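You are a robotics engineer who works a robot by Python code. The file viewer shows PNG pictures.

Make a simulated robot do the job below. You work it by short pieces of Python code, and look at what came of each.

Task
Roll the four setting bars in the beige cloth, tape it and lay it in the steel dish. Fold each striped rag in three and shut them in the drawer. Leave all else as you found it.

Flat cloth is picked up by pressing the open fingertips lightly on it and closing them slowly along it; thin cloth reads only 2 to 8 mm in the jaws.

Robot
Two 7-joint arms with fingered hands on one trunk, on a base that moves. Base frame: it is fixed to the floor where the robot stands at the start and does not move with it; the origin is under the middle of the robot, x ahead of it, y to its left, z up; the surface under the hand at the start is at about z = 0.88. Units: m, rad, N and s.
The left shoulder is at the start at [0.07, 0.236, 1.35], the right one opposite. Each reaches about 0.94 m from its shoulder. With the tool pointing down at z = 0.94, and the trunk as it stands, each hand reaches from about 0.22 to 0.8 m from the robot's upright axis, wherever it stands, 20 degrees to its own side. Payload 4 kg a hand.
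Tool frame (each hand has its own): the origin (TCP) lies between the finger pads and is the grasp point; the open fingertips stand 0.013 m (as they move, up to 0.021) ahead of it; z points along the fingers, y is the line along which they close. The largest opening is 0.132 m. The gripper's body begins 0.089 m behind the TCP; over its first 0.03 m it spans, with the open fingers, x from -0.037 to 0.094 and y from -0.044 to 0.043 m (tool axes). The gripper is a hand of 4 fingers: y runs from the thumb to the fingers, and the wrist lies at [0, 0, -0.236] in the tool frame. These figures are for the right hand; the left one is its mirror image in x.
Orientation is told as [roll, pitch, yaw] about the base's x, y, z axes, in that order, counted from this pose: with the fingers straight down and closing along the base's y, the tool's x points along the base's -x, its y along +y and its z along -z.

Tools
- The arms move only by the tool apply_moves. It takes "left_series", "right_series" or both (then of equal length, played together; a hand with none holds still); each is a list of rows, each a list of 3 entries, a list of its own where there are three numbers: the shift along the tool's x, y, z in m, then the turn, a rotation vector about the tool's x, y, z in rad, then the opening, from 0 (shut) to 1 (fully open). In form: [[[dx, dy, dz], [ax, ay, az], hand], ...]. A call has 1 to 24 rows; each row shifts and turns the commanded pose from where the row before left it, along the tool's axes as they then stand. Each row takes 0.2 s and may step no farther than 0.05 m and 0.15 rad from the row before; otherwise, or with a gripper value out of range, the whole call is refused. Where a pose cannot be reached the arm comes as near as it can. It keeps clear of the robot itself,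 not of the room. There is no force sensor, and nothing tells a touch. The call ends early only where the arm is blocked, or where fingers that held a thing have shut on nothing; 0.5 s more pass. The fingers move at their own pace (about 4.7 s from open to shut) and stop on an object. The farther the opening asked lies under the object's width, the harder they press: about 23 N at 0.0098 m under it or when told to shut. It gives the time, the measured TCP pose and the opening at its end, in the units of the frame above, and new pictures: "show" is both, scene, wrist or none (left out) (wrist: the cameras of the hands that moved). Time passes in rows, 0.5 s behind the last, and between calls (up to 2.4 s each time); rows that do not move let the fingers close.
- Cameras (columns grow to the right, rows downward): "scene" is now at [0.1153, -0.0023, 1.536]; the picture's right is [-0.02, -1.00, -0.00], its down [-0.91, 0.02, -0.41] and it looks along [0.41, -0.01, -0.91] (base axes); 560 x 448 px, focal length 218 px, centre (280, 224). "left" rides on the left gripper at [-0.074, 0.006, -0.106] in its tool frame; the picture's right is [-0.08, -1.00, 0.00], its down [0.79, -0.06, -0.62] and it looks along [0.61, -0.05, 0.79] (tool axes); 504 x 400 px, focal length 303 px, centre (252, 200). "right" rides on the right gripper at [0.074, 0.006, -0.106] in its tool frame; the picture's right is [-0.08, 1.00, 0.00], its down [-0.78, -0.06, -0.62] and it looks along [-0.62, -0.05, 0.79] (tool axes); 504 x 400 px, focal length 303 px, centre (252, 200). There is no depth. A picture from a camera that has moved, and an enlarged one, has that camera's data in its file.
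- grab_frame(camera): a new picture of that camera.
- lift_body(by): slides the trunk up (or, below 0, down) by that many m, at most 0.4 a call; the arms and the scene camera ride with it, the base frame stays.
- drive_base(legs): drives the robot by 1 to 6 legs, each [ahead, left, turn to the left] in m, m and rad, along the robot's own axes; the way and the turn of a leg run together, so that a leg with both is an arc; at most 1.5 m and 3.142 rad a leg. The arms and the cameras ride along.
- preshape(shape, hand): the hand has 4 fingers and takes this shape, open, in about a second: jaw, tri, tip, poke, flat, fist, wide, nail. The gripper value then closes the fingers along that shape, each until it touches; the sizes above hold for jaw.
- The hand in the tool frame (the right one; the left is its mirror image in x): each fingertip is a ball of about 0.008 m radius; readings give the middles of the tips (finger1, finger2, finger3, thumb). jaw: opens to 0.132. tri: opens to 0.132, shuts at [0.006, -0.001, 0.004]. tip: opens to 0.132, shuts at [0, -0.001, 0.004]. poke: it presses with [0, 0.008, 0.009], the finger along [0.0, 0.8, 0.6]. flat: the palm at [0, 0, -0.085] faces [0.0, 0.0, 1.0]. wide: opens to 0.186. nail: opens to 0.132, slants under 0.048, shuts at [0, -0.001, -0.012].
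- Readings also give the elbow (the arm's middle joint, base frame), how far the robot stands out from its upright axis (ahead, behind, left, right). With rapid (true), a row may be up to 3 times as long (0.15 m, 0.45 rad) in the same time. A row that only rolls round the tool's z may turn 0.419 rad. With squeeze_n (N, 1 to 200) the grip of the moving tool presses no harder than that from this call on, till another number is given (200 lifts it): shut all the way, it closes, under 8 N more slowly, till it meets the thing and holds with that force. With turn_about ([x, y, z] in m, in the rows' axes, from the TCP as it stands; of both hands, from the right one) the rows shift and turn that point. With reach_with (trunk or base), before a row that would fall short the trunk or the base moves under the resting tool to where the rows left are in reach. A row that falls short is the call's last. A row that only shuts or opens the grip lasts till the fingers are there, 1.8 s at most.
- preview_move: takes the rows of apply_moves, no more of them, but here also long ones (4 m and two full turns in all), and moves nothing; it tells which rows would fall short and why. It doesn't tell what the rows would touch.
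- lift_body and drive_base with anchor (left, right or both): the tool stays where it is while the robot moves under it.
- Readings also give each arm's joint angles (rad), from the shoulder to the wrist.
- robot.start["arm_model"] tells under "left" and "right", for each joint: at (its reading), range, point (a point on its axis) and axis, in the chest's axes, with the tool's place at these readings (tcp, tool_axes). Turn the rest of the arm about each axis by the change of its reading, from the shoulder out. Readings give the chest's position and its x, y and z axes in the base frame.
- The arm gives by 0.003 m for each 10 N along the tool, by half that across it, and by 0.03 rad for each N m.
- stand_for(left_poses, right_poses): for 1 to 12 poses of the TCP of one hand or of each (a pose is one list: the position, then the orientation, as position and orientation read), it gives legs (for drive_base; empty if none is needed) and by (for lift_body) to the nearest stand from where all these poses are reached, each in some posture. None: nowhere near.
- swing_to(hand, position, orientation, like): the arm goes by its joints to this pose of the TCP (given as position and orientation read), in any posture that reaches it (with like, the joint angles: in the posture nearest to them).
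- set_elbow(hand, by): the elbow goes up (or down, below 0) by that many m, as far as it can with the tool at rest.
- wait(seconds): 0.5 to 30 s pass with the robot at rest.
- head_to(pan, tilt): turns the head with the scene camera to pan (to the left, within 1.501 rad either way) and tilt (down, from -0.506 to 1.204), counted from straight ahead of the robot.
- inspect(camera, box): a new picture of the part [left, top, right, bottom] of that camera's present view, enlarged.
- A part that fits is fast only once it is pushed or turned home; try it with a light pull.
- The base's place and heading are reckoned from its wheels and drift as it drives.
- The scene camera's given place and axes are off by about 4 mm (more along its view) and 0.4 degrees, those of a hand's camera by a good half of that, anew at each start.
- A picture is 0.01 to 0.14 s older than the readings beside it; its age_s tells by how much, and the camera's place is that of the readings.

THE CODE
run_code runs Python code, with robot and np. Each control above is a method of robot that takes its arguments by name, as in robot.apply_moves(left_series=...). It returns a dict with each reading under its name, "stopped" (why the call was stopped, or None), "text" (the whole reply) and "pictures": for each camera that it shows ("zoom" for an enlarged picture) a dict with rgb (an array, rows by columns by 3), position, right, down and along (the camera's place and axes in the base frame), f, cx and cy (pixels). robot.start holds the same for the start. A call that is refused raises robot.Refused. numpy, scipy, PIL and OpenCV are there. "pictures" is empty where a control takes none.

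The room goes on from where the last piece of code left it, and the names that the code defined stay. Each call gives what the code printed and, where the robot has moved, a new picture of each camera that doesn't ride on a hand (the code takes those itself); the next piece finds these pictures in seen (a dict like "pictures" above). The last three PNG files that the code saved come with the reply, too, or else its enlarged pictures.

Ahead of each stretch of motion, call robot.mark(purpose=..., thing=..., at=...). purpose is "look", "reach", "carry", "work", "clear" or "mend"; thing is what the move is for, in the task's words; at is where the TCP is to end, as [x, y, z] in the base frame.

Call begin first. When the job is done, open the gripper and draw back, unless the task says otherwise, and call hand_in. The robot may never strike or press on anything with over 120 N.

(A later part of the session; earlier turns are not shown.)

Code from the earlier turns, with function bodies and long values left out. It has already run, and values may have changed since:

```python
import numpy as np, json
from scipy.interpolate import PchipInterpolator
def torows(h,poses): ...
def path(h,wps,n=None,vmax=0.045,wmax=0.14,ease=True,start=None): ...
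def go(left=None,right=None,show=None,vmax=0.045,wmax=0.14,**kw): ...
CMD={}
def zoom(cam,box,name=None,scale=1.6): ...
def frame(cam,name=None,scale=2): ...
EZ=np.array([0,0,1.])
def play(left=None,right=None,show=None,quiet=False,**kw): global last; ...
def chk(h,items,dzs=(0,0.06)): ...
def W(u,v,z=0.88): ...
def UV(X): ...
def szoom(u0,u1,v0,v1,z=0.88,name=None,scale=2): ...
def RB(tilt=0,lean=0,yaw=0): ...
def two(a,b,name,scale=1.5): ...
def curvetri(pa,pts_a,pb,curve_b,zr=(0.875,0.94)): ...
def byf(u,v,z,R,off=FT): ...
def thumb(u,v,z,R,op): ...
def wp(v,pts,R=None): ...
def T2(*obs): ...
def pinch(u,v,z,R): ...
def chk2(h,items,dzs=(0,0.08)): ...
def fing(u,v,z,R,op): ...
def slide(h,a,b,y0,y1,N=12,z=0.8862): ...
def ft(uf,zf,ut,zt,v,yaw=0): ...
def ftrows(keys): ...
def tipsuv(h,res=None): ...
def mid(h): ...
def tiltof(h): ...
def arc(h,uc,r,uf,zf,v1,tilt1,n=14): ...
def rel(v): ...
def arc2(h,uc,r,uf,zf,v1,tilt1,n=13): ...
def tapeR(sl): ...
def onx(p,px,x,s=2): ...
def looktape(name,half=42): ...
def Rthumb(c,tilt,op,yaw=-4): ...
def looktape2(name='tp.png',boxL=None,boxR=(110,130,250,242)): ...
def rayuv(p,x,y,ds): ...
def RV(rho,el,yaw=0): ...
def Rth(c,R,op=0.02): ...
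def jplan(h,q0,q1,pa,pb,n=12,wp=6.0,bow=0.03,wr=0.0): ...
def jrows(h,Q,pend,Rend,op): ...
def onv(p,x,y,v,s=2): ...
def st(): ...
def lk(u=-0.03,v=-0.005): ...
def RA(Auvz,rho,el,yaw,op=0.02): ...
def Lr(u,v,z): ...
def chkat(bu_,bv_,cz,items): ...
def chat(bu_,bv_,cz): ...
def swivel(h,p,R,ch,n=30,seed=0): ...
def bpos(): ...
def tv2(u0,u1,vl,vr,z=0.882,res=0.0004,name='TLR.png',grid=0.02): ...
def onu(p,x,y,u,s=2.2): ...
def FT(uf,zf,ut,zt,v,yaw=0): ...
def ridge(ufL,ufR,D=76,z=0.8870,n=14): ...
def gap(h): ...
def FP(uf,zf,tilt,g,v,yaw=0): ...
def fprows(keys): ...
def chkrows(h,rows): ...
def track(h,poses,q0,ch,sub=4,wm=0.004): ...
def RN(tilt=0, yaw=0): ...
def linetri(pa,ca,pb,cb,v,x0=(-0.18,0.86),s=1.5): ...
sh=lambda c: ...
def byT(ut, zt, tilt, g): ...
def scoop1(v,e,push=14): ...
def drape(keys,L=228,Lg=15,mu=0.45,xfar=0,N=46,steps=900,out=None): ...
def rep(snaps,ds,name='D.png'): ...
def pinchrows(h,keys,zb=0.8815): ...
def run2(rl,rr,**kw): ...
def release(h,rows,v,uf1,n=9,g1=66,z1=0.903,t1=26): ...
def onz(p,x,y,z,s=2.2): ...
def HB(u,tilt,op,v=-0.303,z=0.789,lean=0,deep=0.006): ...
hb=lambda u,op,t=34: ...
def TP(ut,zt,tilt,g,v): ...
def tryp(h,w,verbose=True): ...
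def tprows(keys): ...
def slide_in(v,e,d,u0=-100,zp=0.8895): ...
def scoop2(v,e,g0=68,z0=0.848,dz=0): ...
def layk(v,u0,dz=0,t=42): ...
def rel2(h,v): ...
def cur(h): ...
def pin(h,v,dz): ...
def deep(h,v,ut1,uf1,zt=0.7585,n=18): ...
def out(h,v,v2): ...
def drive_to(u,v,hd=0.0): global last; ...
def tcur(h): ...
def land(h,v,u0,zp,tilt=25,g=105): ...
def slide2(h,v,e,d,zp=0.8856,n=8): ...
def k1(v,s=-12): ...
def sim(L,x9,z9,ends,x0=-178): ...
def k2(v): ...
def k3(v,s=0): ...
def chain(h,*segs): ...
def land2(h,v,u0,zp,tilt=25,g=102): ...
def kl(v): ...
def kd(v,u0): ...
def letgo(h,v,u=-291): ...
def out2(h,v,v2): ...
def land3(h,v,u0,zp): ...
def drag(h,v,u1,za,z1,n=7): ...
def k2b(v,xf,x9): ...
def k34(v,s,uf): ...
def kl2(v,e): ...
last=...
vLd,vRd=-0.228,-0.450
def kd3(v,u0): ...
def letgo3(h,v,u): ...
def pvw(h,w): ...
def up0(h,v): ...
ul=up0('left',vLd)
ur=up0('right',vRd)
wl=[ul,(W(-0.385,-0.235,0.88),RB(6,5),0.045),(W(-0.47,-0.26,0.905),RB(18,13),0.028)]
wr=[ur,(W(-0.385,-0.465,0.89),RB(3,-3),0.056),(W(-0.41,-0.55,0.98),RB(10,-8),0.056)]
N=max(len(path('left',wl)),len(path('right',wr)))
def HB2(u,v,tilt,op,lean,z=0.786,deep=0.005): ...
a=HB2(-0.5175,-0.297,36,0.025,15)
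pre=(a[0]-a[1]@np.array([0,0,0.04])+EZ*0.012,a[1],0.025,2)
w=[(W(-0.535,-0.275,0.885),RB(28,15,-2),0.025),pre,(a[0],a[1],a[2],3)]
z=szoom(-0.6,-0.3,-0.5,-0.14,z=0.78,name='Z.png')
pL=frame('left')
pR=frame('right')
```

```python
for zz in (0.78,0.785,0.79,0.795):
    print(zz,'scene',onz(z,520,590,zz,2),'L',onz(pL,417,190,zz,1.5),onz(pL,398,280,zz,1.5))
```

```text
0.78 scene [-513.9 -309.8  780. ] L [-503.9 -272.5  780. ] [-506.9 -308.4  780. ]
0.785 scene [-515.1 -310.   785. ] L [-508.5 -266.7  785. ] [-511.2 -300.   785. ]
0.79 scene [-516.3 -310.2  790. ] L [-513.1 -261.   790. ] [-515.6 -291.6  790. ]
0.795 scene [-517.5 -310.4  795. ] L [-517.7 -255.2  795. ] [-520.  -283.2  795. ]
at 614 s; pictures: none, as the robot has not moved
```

```python
robot.mark(purpose='work',thing='drawer',at=W(-0.205,-0.3115,0.786).tolist())
dv=np.tan(np.radians(-2.7))
def hp(d,tilt,op,lean): return HB2(-0.5155+d,-0.297+dv*d,tilt,op,lean,z=0.7895)
def rowsof(keys):
    K=np.array(keys,float);f=PchipInterpolator(K[:,0],K[:,1:]);out=[]
    for i in range(int(K[0,0])+1,int(K[-1,0])+1):
        p,R_,op=hp(*f(i));out.append((p,R_,max(0,op)/0.132))
    return out
rows=rowsof([(0,-0.001,36,0.025,15),(3,0,36,0.008,15),(5,0.004,36,0.004,15),(8,0.05,37,0.004,15),(16,0.255,41,0.004,13),(20,0.298,42,0.004,12)])
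t=robot.preview_move(left_series=torows('left',rows))['text'];print(t[:200])
if 'every row is in reach' in t: res=play(left=rows,quiet=True,squeeze_n=10)
st();print(np.round(UV(CMD['left'][0]),4),np.round(UV(np.array(last['left_position'])),4))
z=szoom(-0.32,-0.08,-0.62,-0.04,z=0.83,name='Z.png')
pL=frame('left');pR=frame('right');two(pL,pR,'LR.png')
```

```text
every row is in reach
left fingertips at the last pose, as now bent (base frame): [[0.131, -0.198, 0.765], [0.131, -0.22, 0.769], [0.129, -0.243, 0.772], [0.161, -0.217, 0.798]]
L [[-215.8, -291.9, 772.2], [-219.6, -313.7, 775.5], [-225.1, -336.7, 776.7], [-208.6, -314.3, 790.2]] 
R [[-444.7, -574.0, 964.7], [-445.4, -550.1, 969.0], [-445.9, -528.1, 972.8], [-373.5, -550.6, 983.7]] t 619.1
[-0.215  -0.3122  0.7852] [-0.2163 -0.3134  0.7855]
at 619 s; pictures: scene, Z.png, LR.png
```

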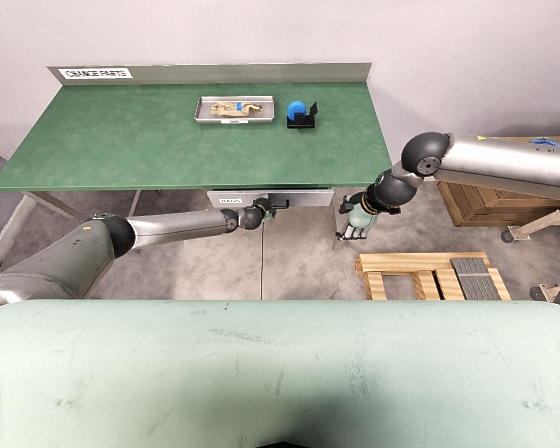

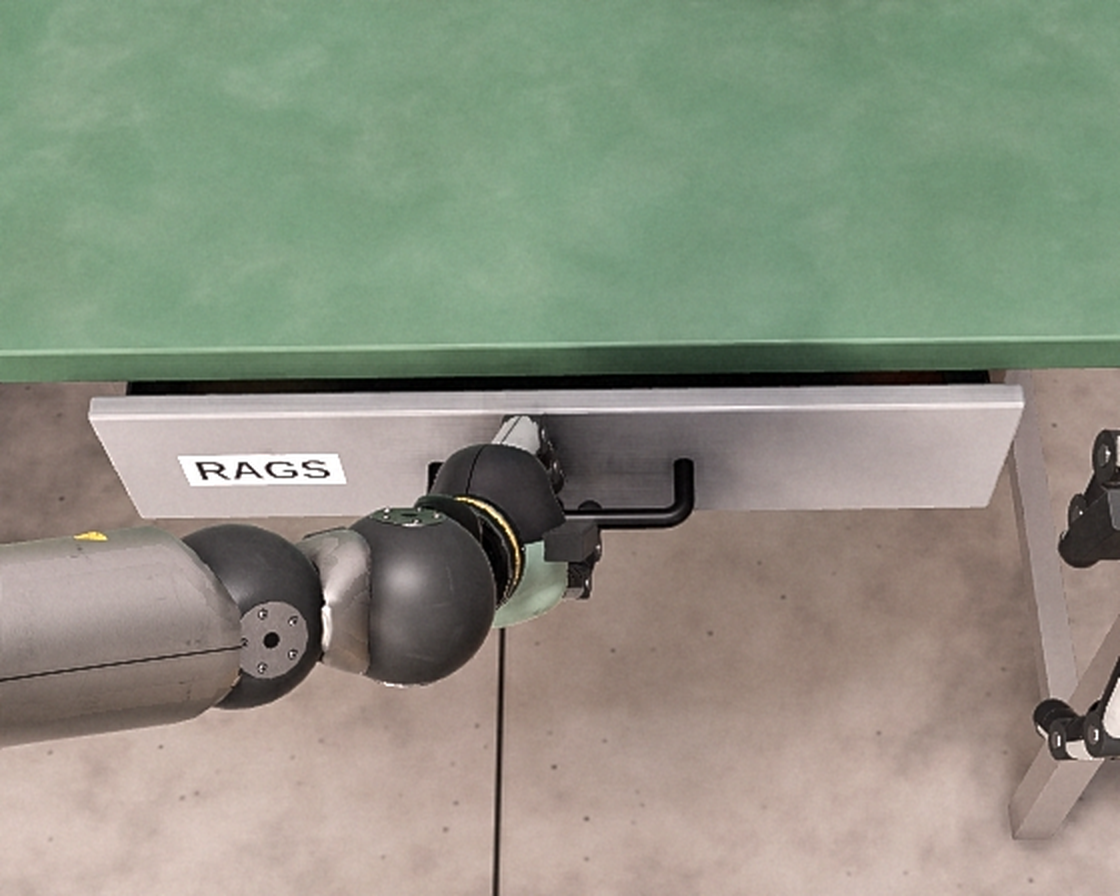

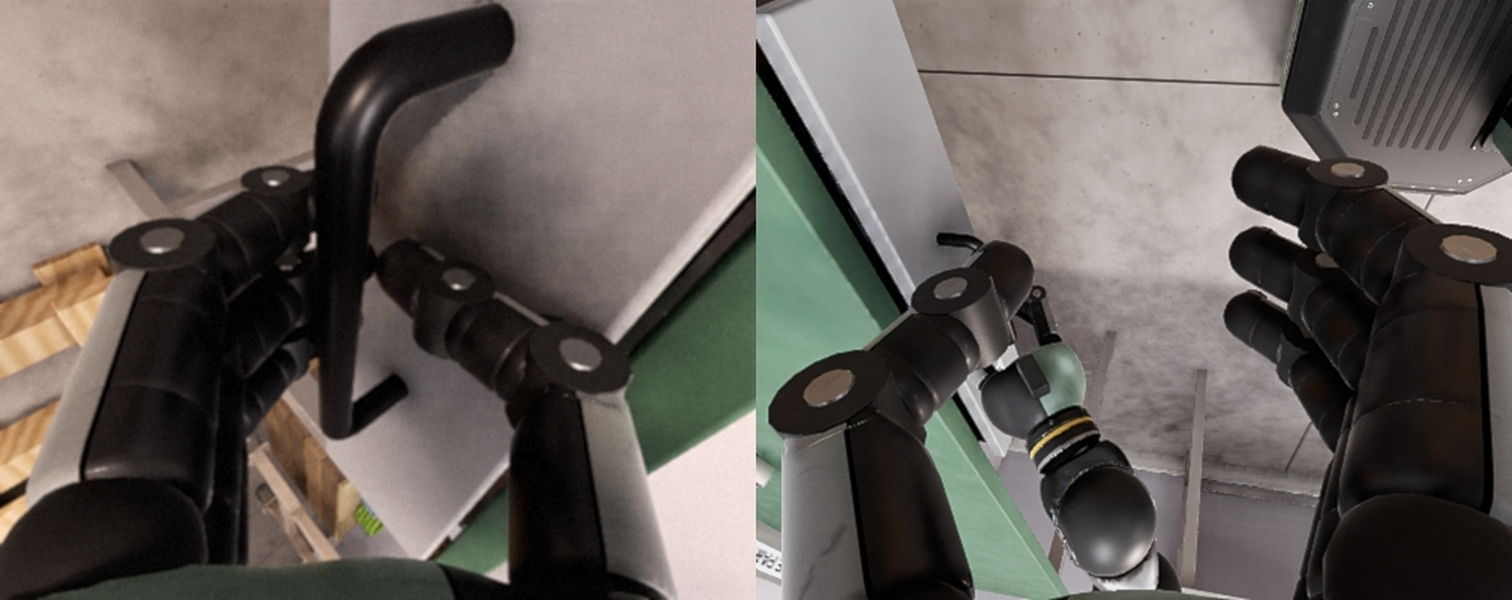

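```python
print('edge',onz(z,100,349,0.8795,2),onz(z,1020,338,0.8795,2),'panel',onz(z,92,417,0.85,2),onz(z,1022,405,0.85,2),'bar',onz(z,630,517,0.7895,2))
zr=zoom('right',[0,0,200,160],'ZR0.png',1.5)
rows=rowsof([(0,0.298,42,0.004,12),(3,0.311,43,0.004,12),(6,0.318,43,0.004,12)])
res=play(left=rows,quiet=True)
st();print(np.round(UV(CMD['left'][0]),4),np.round(UV(np.array(last['left_position'])),4))
z=szoom(-0.32,-0.08,-0.62,-0.04,z=0.83,name='Z.png')
pL=frame('left');pR=frame('right');two(pL,pR,'LR.png')
```

```text
edge [-166.1  -91.6  879.5] [-188.3 -580.9  879.5] panel [-188.5  -80.7  850. ] [-211.1 -584.6  850. ] bar [-232.5 -369.9  789.5]
L [[-196.1, -292.9, 772.4], [-199.9, -314.6, 775.6], [-205.2, -337.1, 777.0], [-189.1, -315.3, 790.4]] 
R [[-444.8, -573.8, 964.8], [-445.5, -549.8, 969.1], [-445.9, -527.9, 972.9], [-373.6, -550.4, 983.8]] t 620.6
[-0.1949 -0.3132  0.7852] [-0.1968 -0.3144  0.7856]
at 621 s; pictures: scene, ZR0.png, Z.png, LR.png
```

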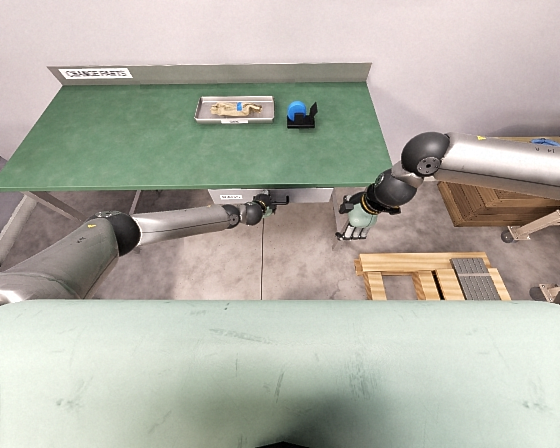

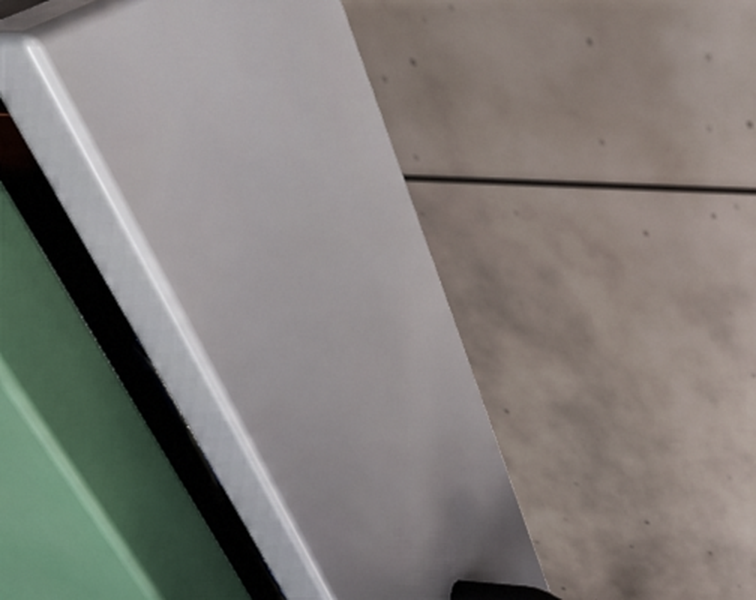

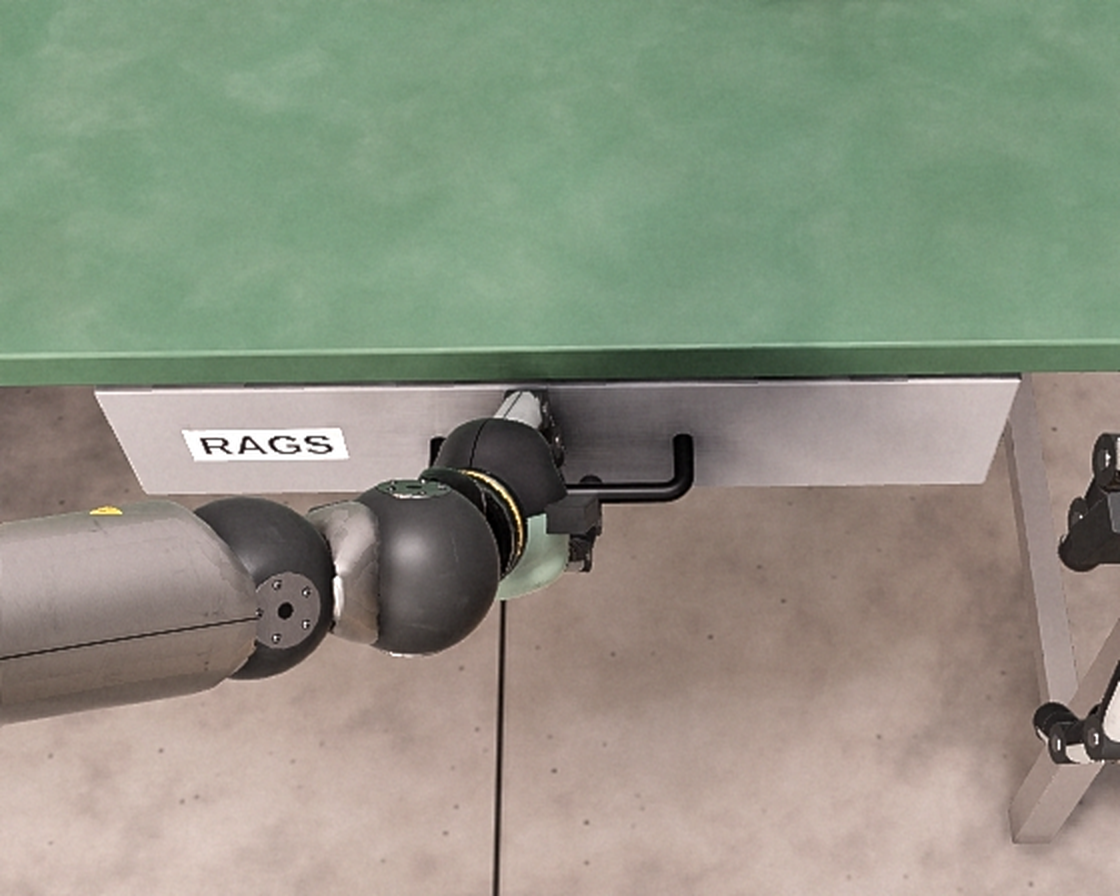

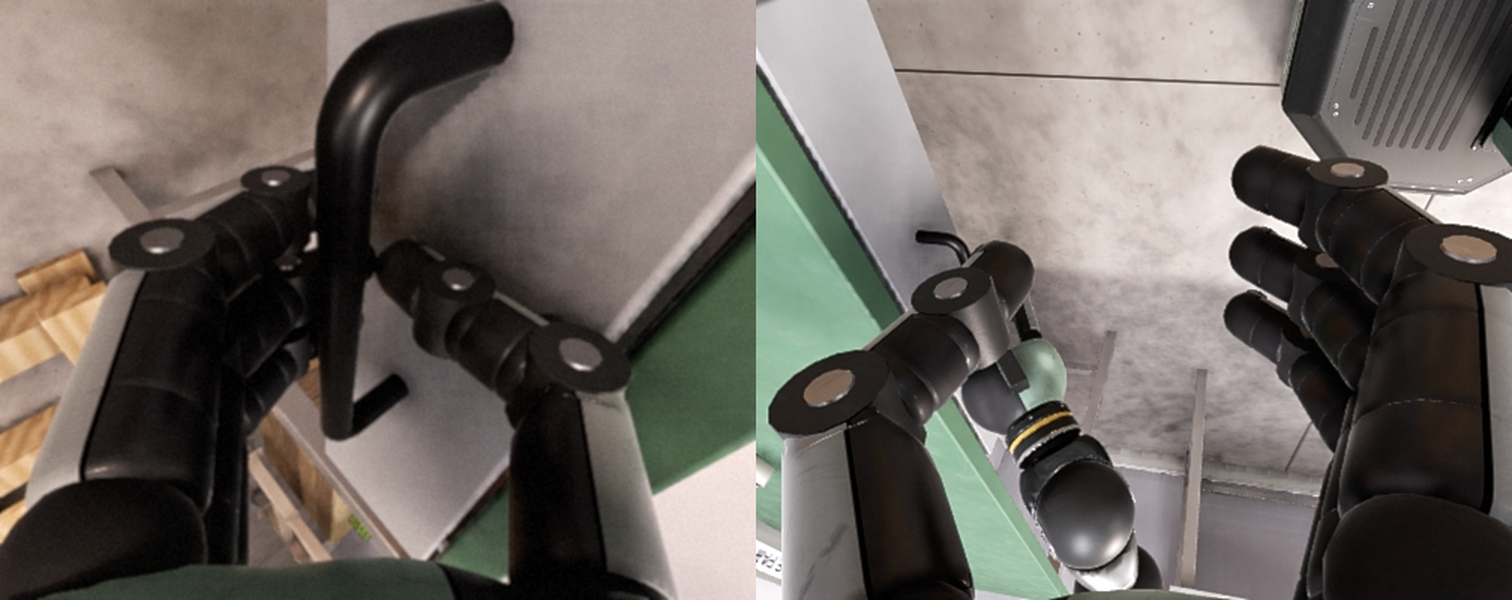

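```python
b0=onz(z,630,492,0.7895,2);print('bar',b0,'edge',onz(z,100,352,0.8795,2),onz(z,1020,341,0.8795,2))
rows=rowsof([(0,0.318,43,0.004,12),(4,0.325,43,0.004,12)])
res=play(left=rows,quiet=True)
st();print(np.round(UV(CMD['left'][0]),4),np.round(UV(np.array(last['left_position'])),4))
z=szoom(-0.32,-0.08,-0.62,-0.04,z=0.83,name='Z.png')
pL=frame('left');pR=frame('right');two(pL,pR,'LR.png')
```

```text
bar [-213.6 -370.9  789.5] edge [-165.9  -91.3  879.5] [-188.  -580.8  879.5]
L [[-191.1, -293.6, 771.8], [-194.9, -315.3, 775.0], [-201.3, -338.6, 777.4], [-184.2, -316.0, 789.8]] 
R [[-445.1, -573.9, 965.1], [-445.8, -550.0, 969.4], [-446.3, -528.0, 973.2], [-373.9, -550.5, 984.1]] t 621.7
[-0.1879 -0.3135  0.7852] [-0.1918 -0.3151  0.785 ]
at 622 s; pictures: scene, Z.png, LR.png
```

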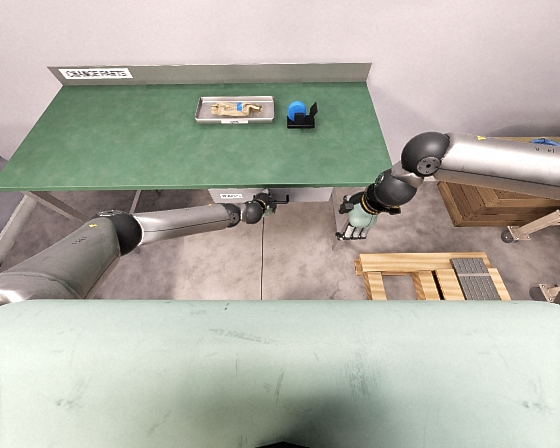

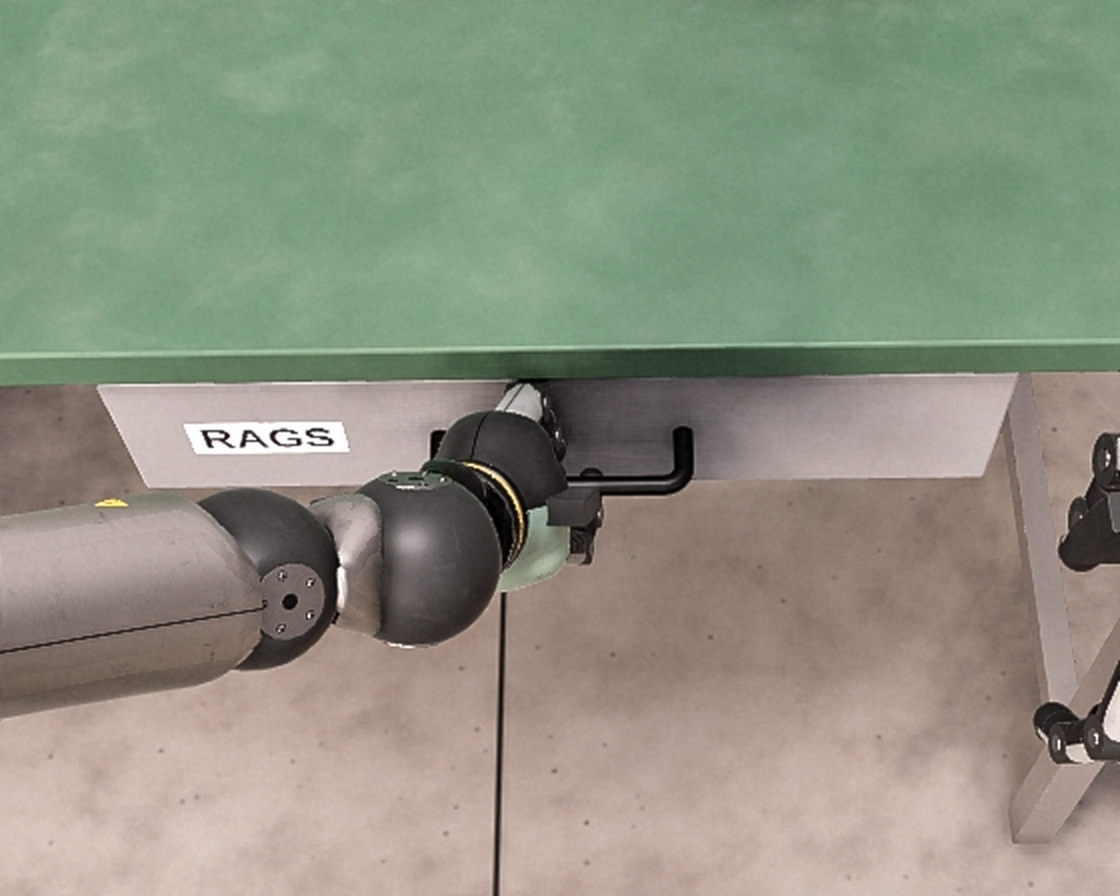

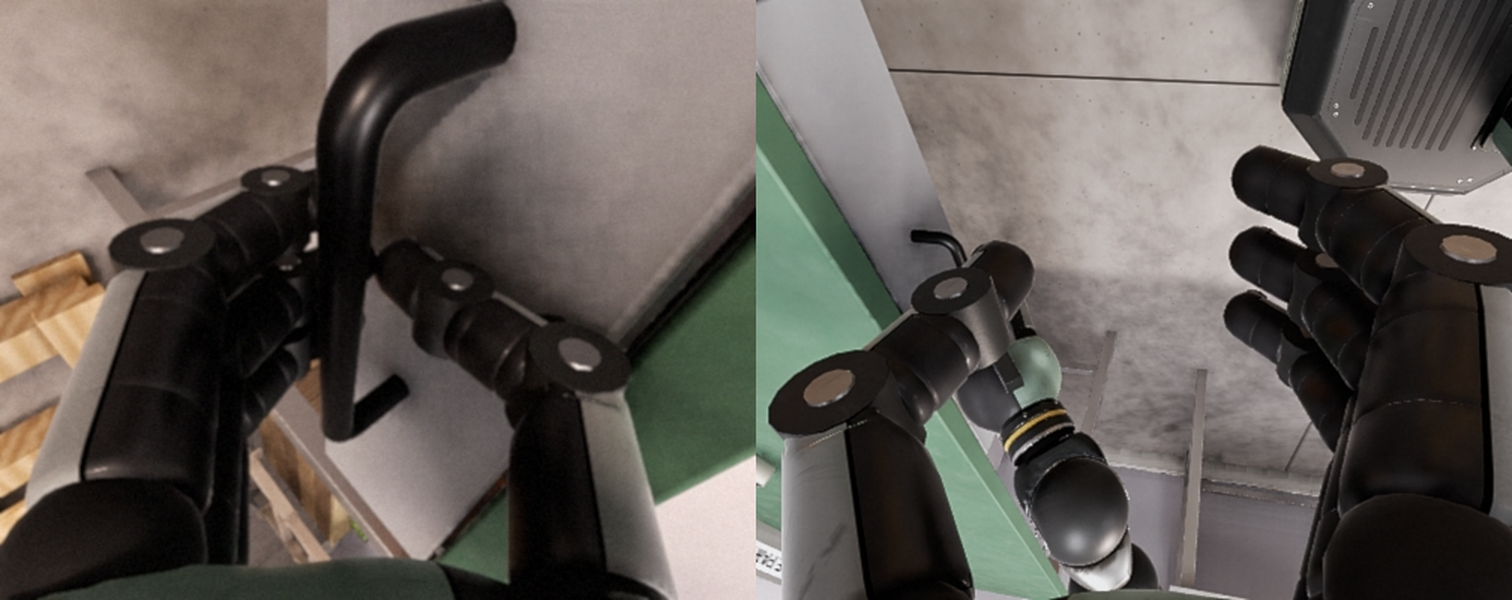

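```python
za=zoom('scene',[270,180,310,212],None)
rows=rowsof([(0,0.325,43,0.004,12),(2,0.328,43,0.004,12)])
res=play(left=rows,quiet=True)
print(np.round(UV(CMD['left'][0]),4),np.round(UV(np.array(last['left_position'])),4))
zb=zoom('scene',[270,180,310,212],None);two(za,zb,'AB.png',1.3)
zc=zoom('left',[300,80,504,300],'ZL.png',1.6)
```

```text
[-0.1849 -0.3136  0.7852] [-0.1912 -0.315   0.7849]
at 622 s; pictures: scene, AB.png, ZL.png
```

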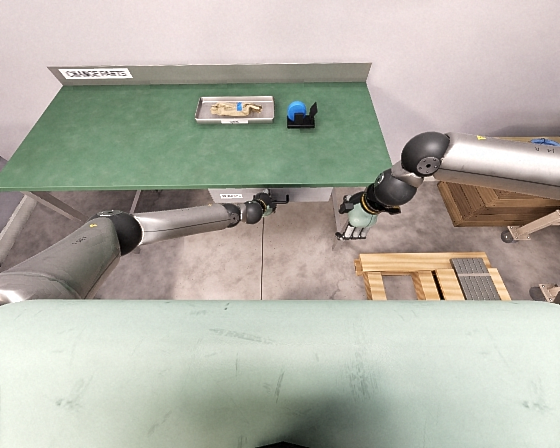

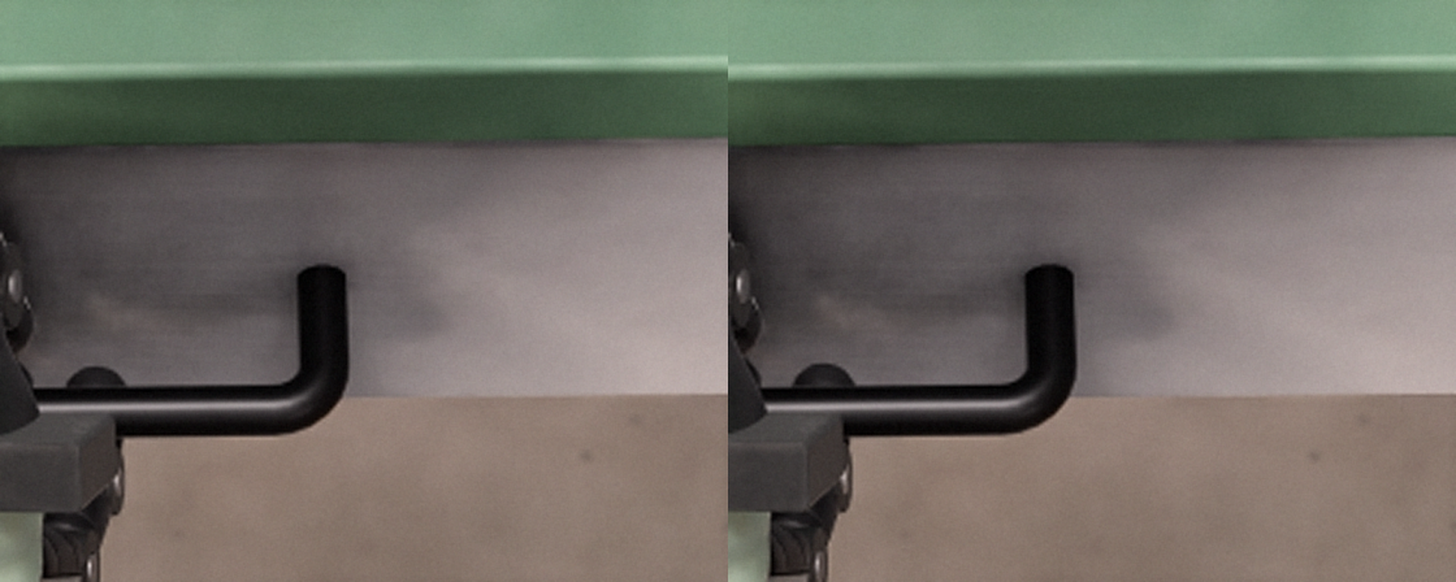

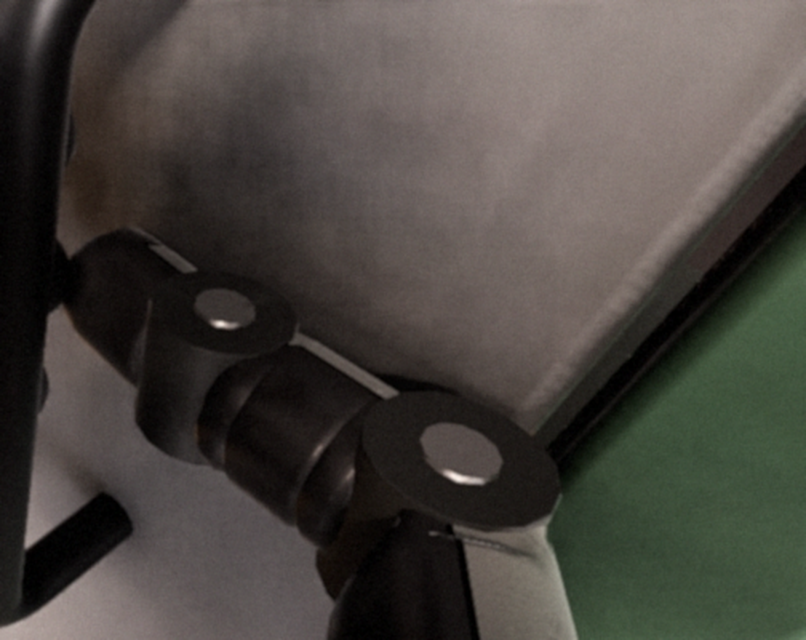

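```python
robot.mark(purpose='clear',thing='drawer handle',at=W(-0.39,-0.19,0.95).tolist())
rows=rowsof([(0,0.328,43,0.004,12),(2,0.318,43,0.014,12),(5,0.311,43,0.026,12)])
p1,R1,o1=rows[-1]
w=[(p1-R1@np.array([0,0,0.04]),R1,0.026,3),(p1-R1@np.array([0,0,0.09]),R1,0.056),(W(-0.39,-0.19,0.95),RB(15,10),0.056)]
rows+=path('left',w,start=(p1,R1,o1))
t=robot.preview_move(left_series=torows('left',rows))['text'];print(len(rows),t[:100])
if 'every row is in reach' in t: res=play(left=rows,quiet=True)
st()
z=szoom(-0.32,-0.08,-0.62,-0.04,z=0.83,name='Z.png')
zd=zoom('scene',[185,85,330,135],'ZD.png',2.4)
zr=zoom('right',[0,0,250,200],'ZR.png',1.8)
```

```text
15 every row is in reach
left fingertips at the last pose, as now bent (base frame): [[-0.061, -0.105, 
L [[-421.2, -170.1, 932.4], [-422.4, -192.8, 935.9], [-424.9, -214.6, 940.5], [-354.2, -191.9, 956.3]] 
R [[-444.2, -573.7, 964.9], [-444.9, -549.8, 969.1], [-445.3, -527.8, 972.9], [-372.9, -550.3, 983.8]] t 625.7
at 626 s; pictures: scene, Z.png, ZD.png, ZR.png
```

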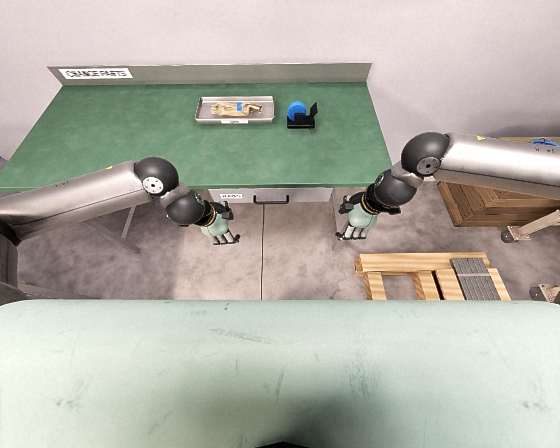

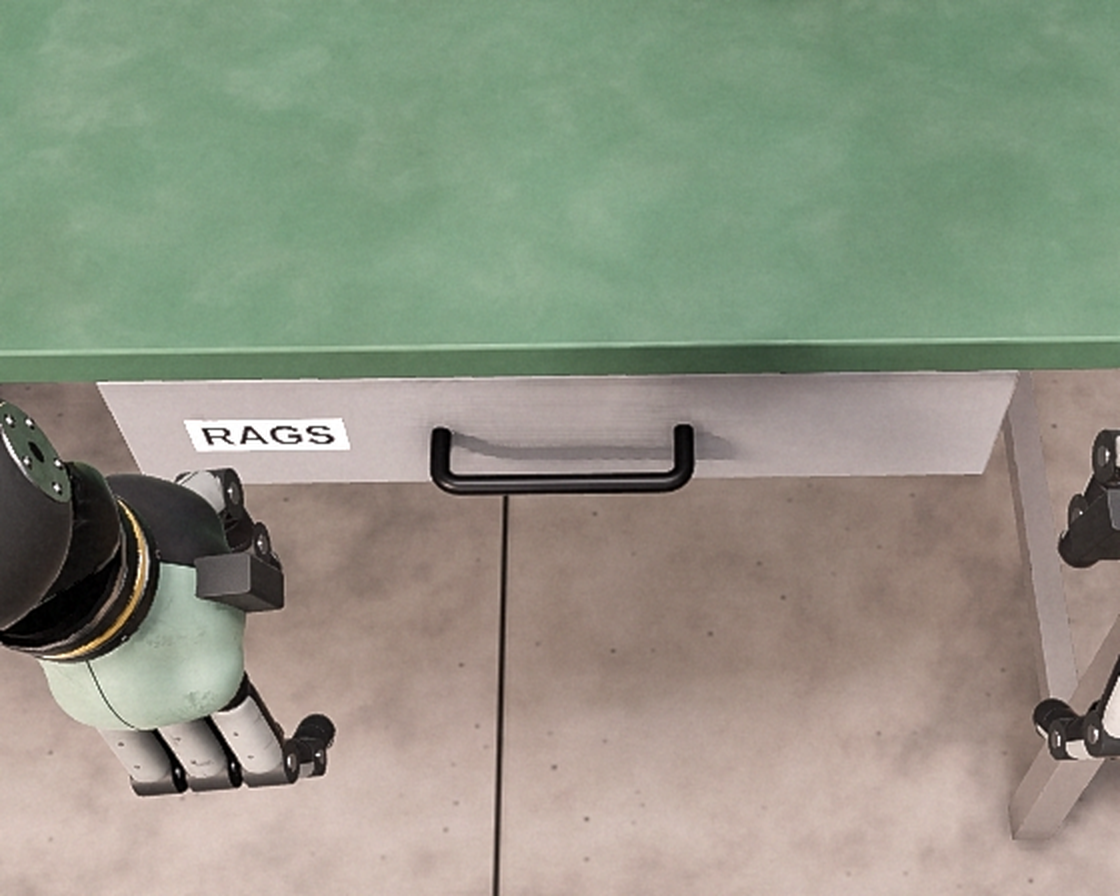

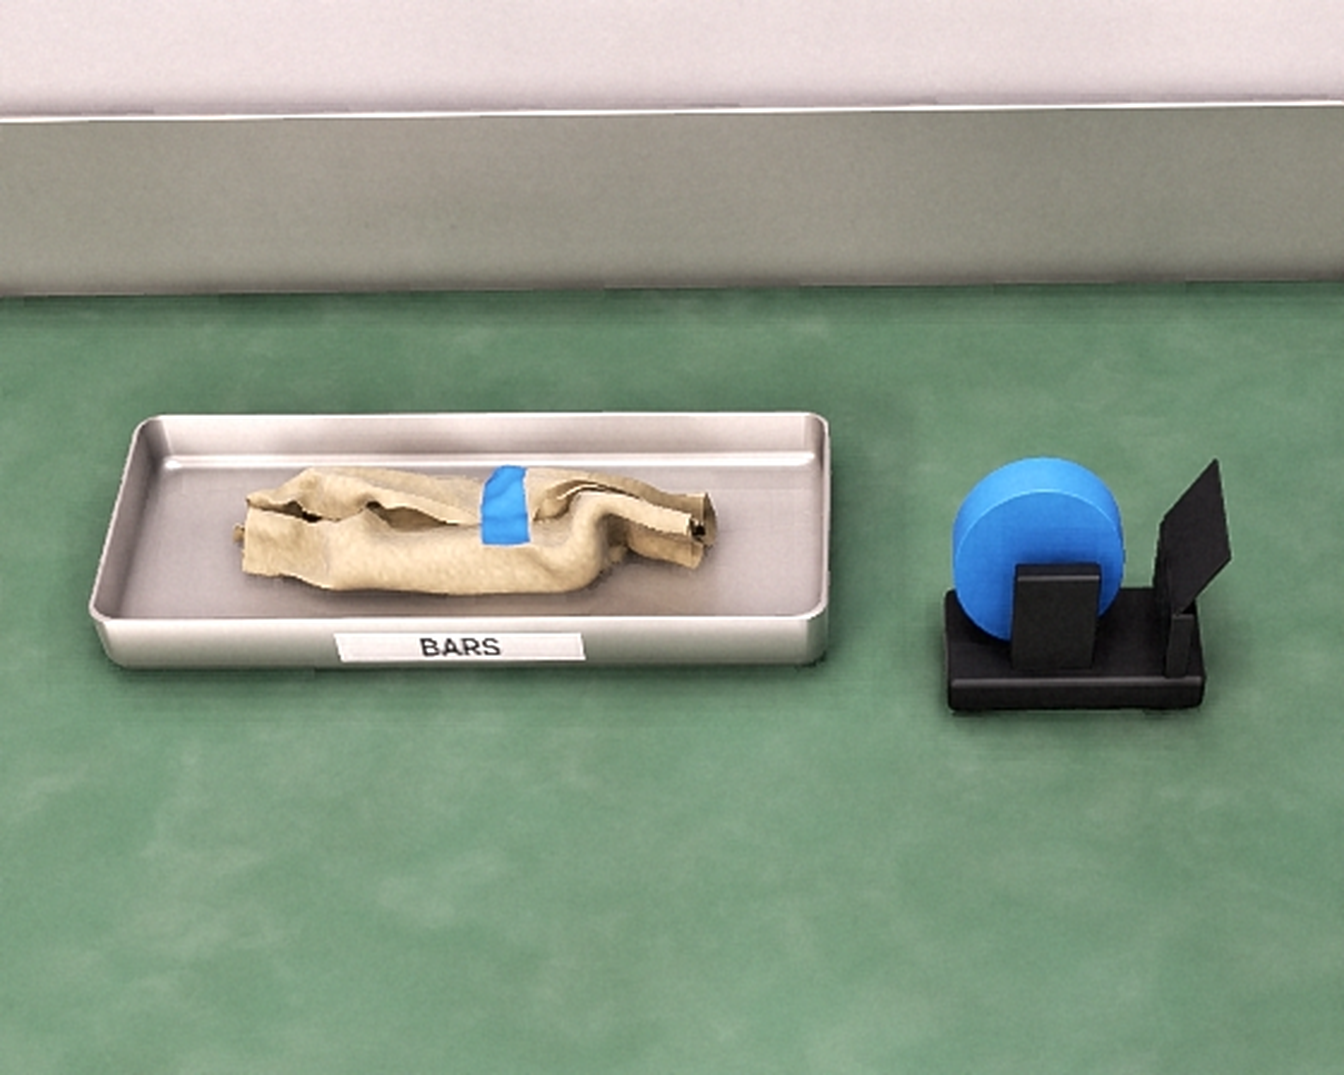

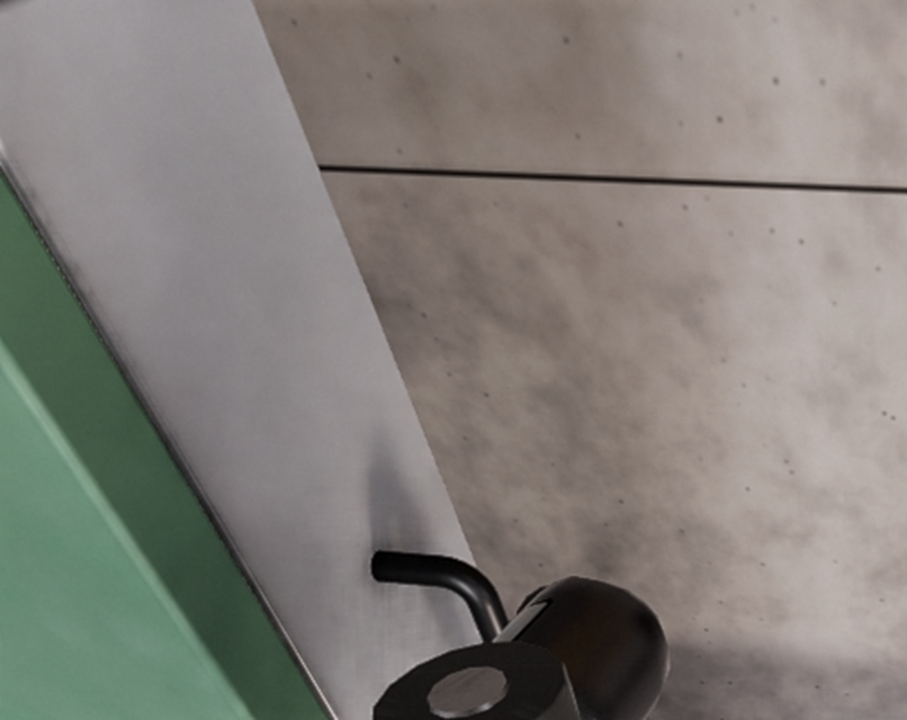

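```python
p0=robot.start['pictures']['scene'];pn=frame('scene')
two(p0,pn,'AB.png',1.4)
print(last['left_opening'],last['right_opening'])
```

```text
0.0548 0.0552
at 626 s; pictures: AB.png
```

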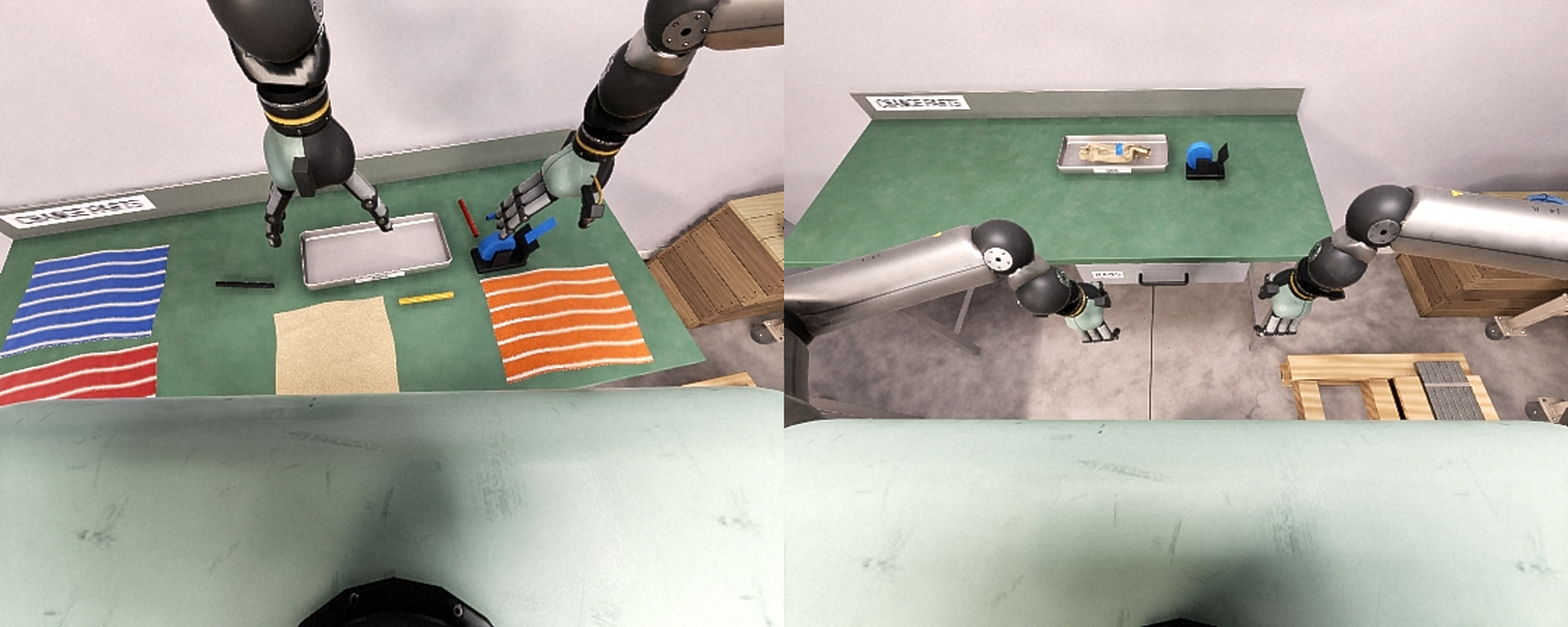

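Request:
hand_in()

```text
Handed in.
```

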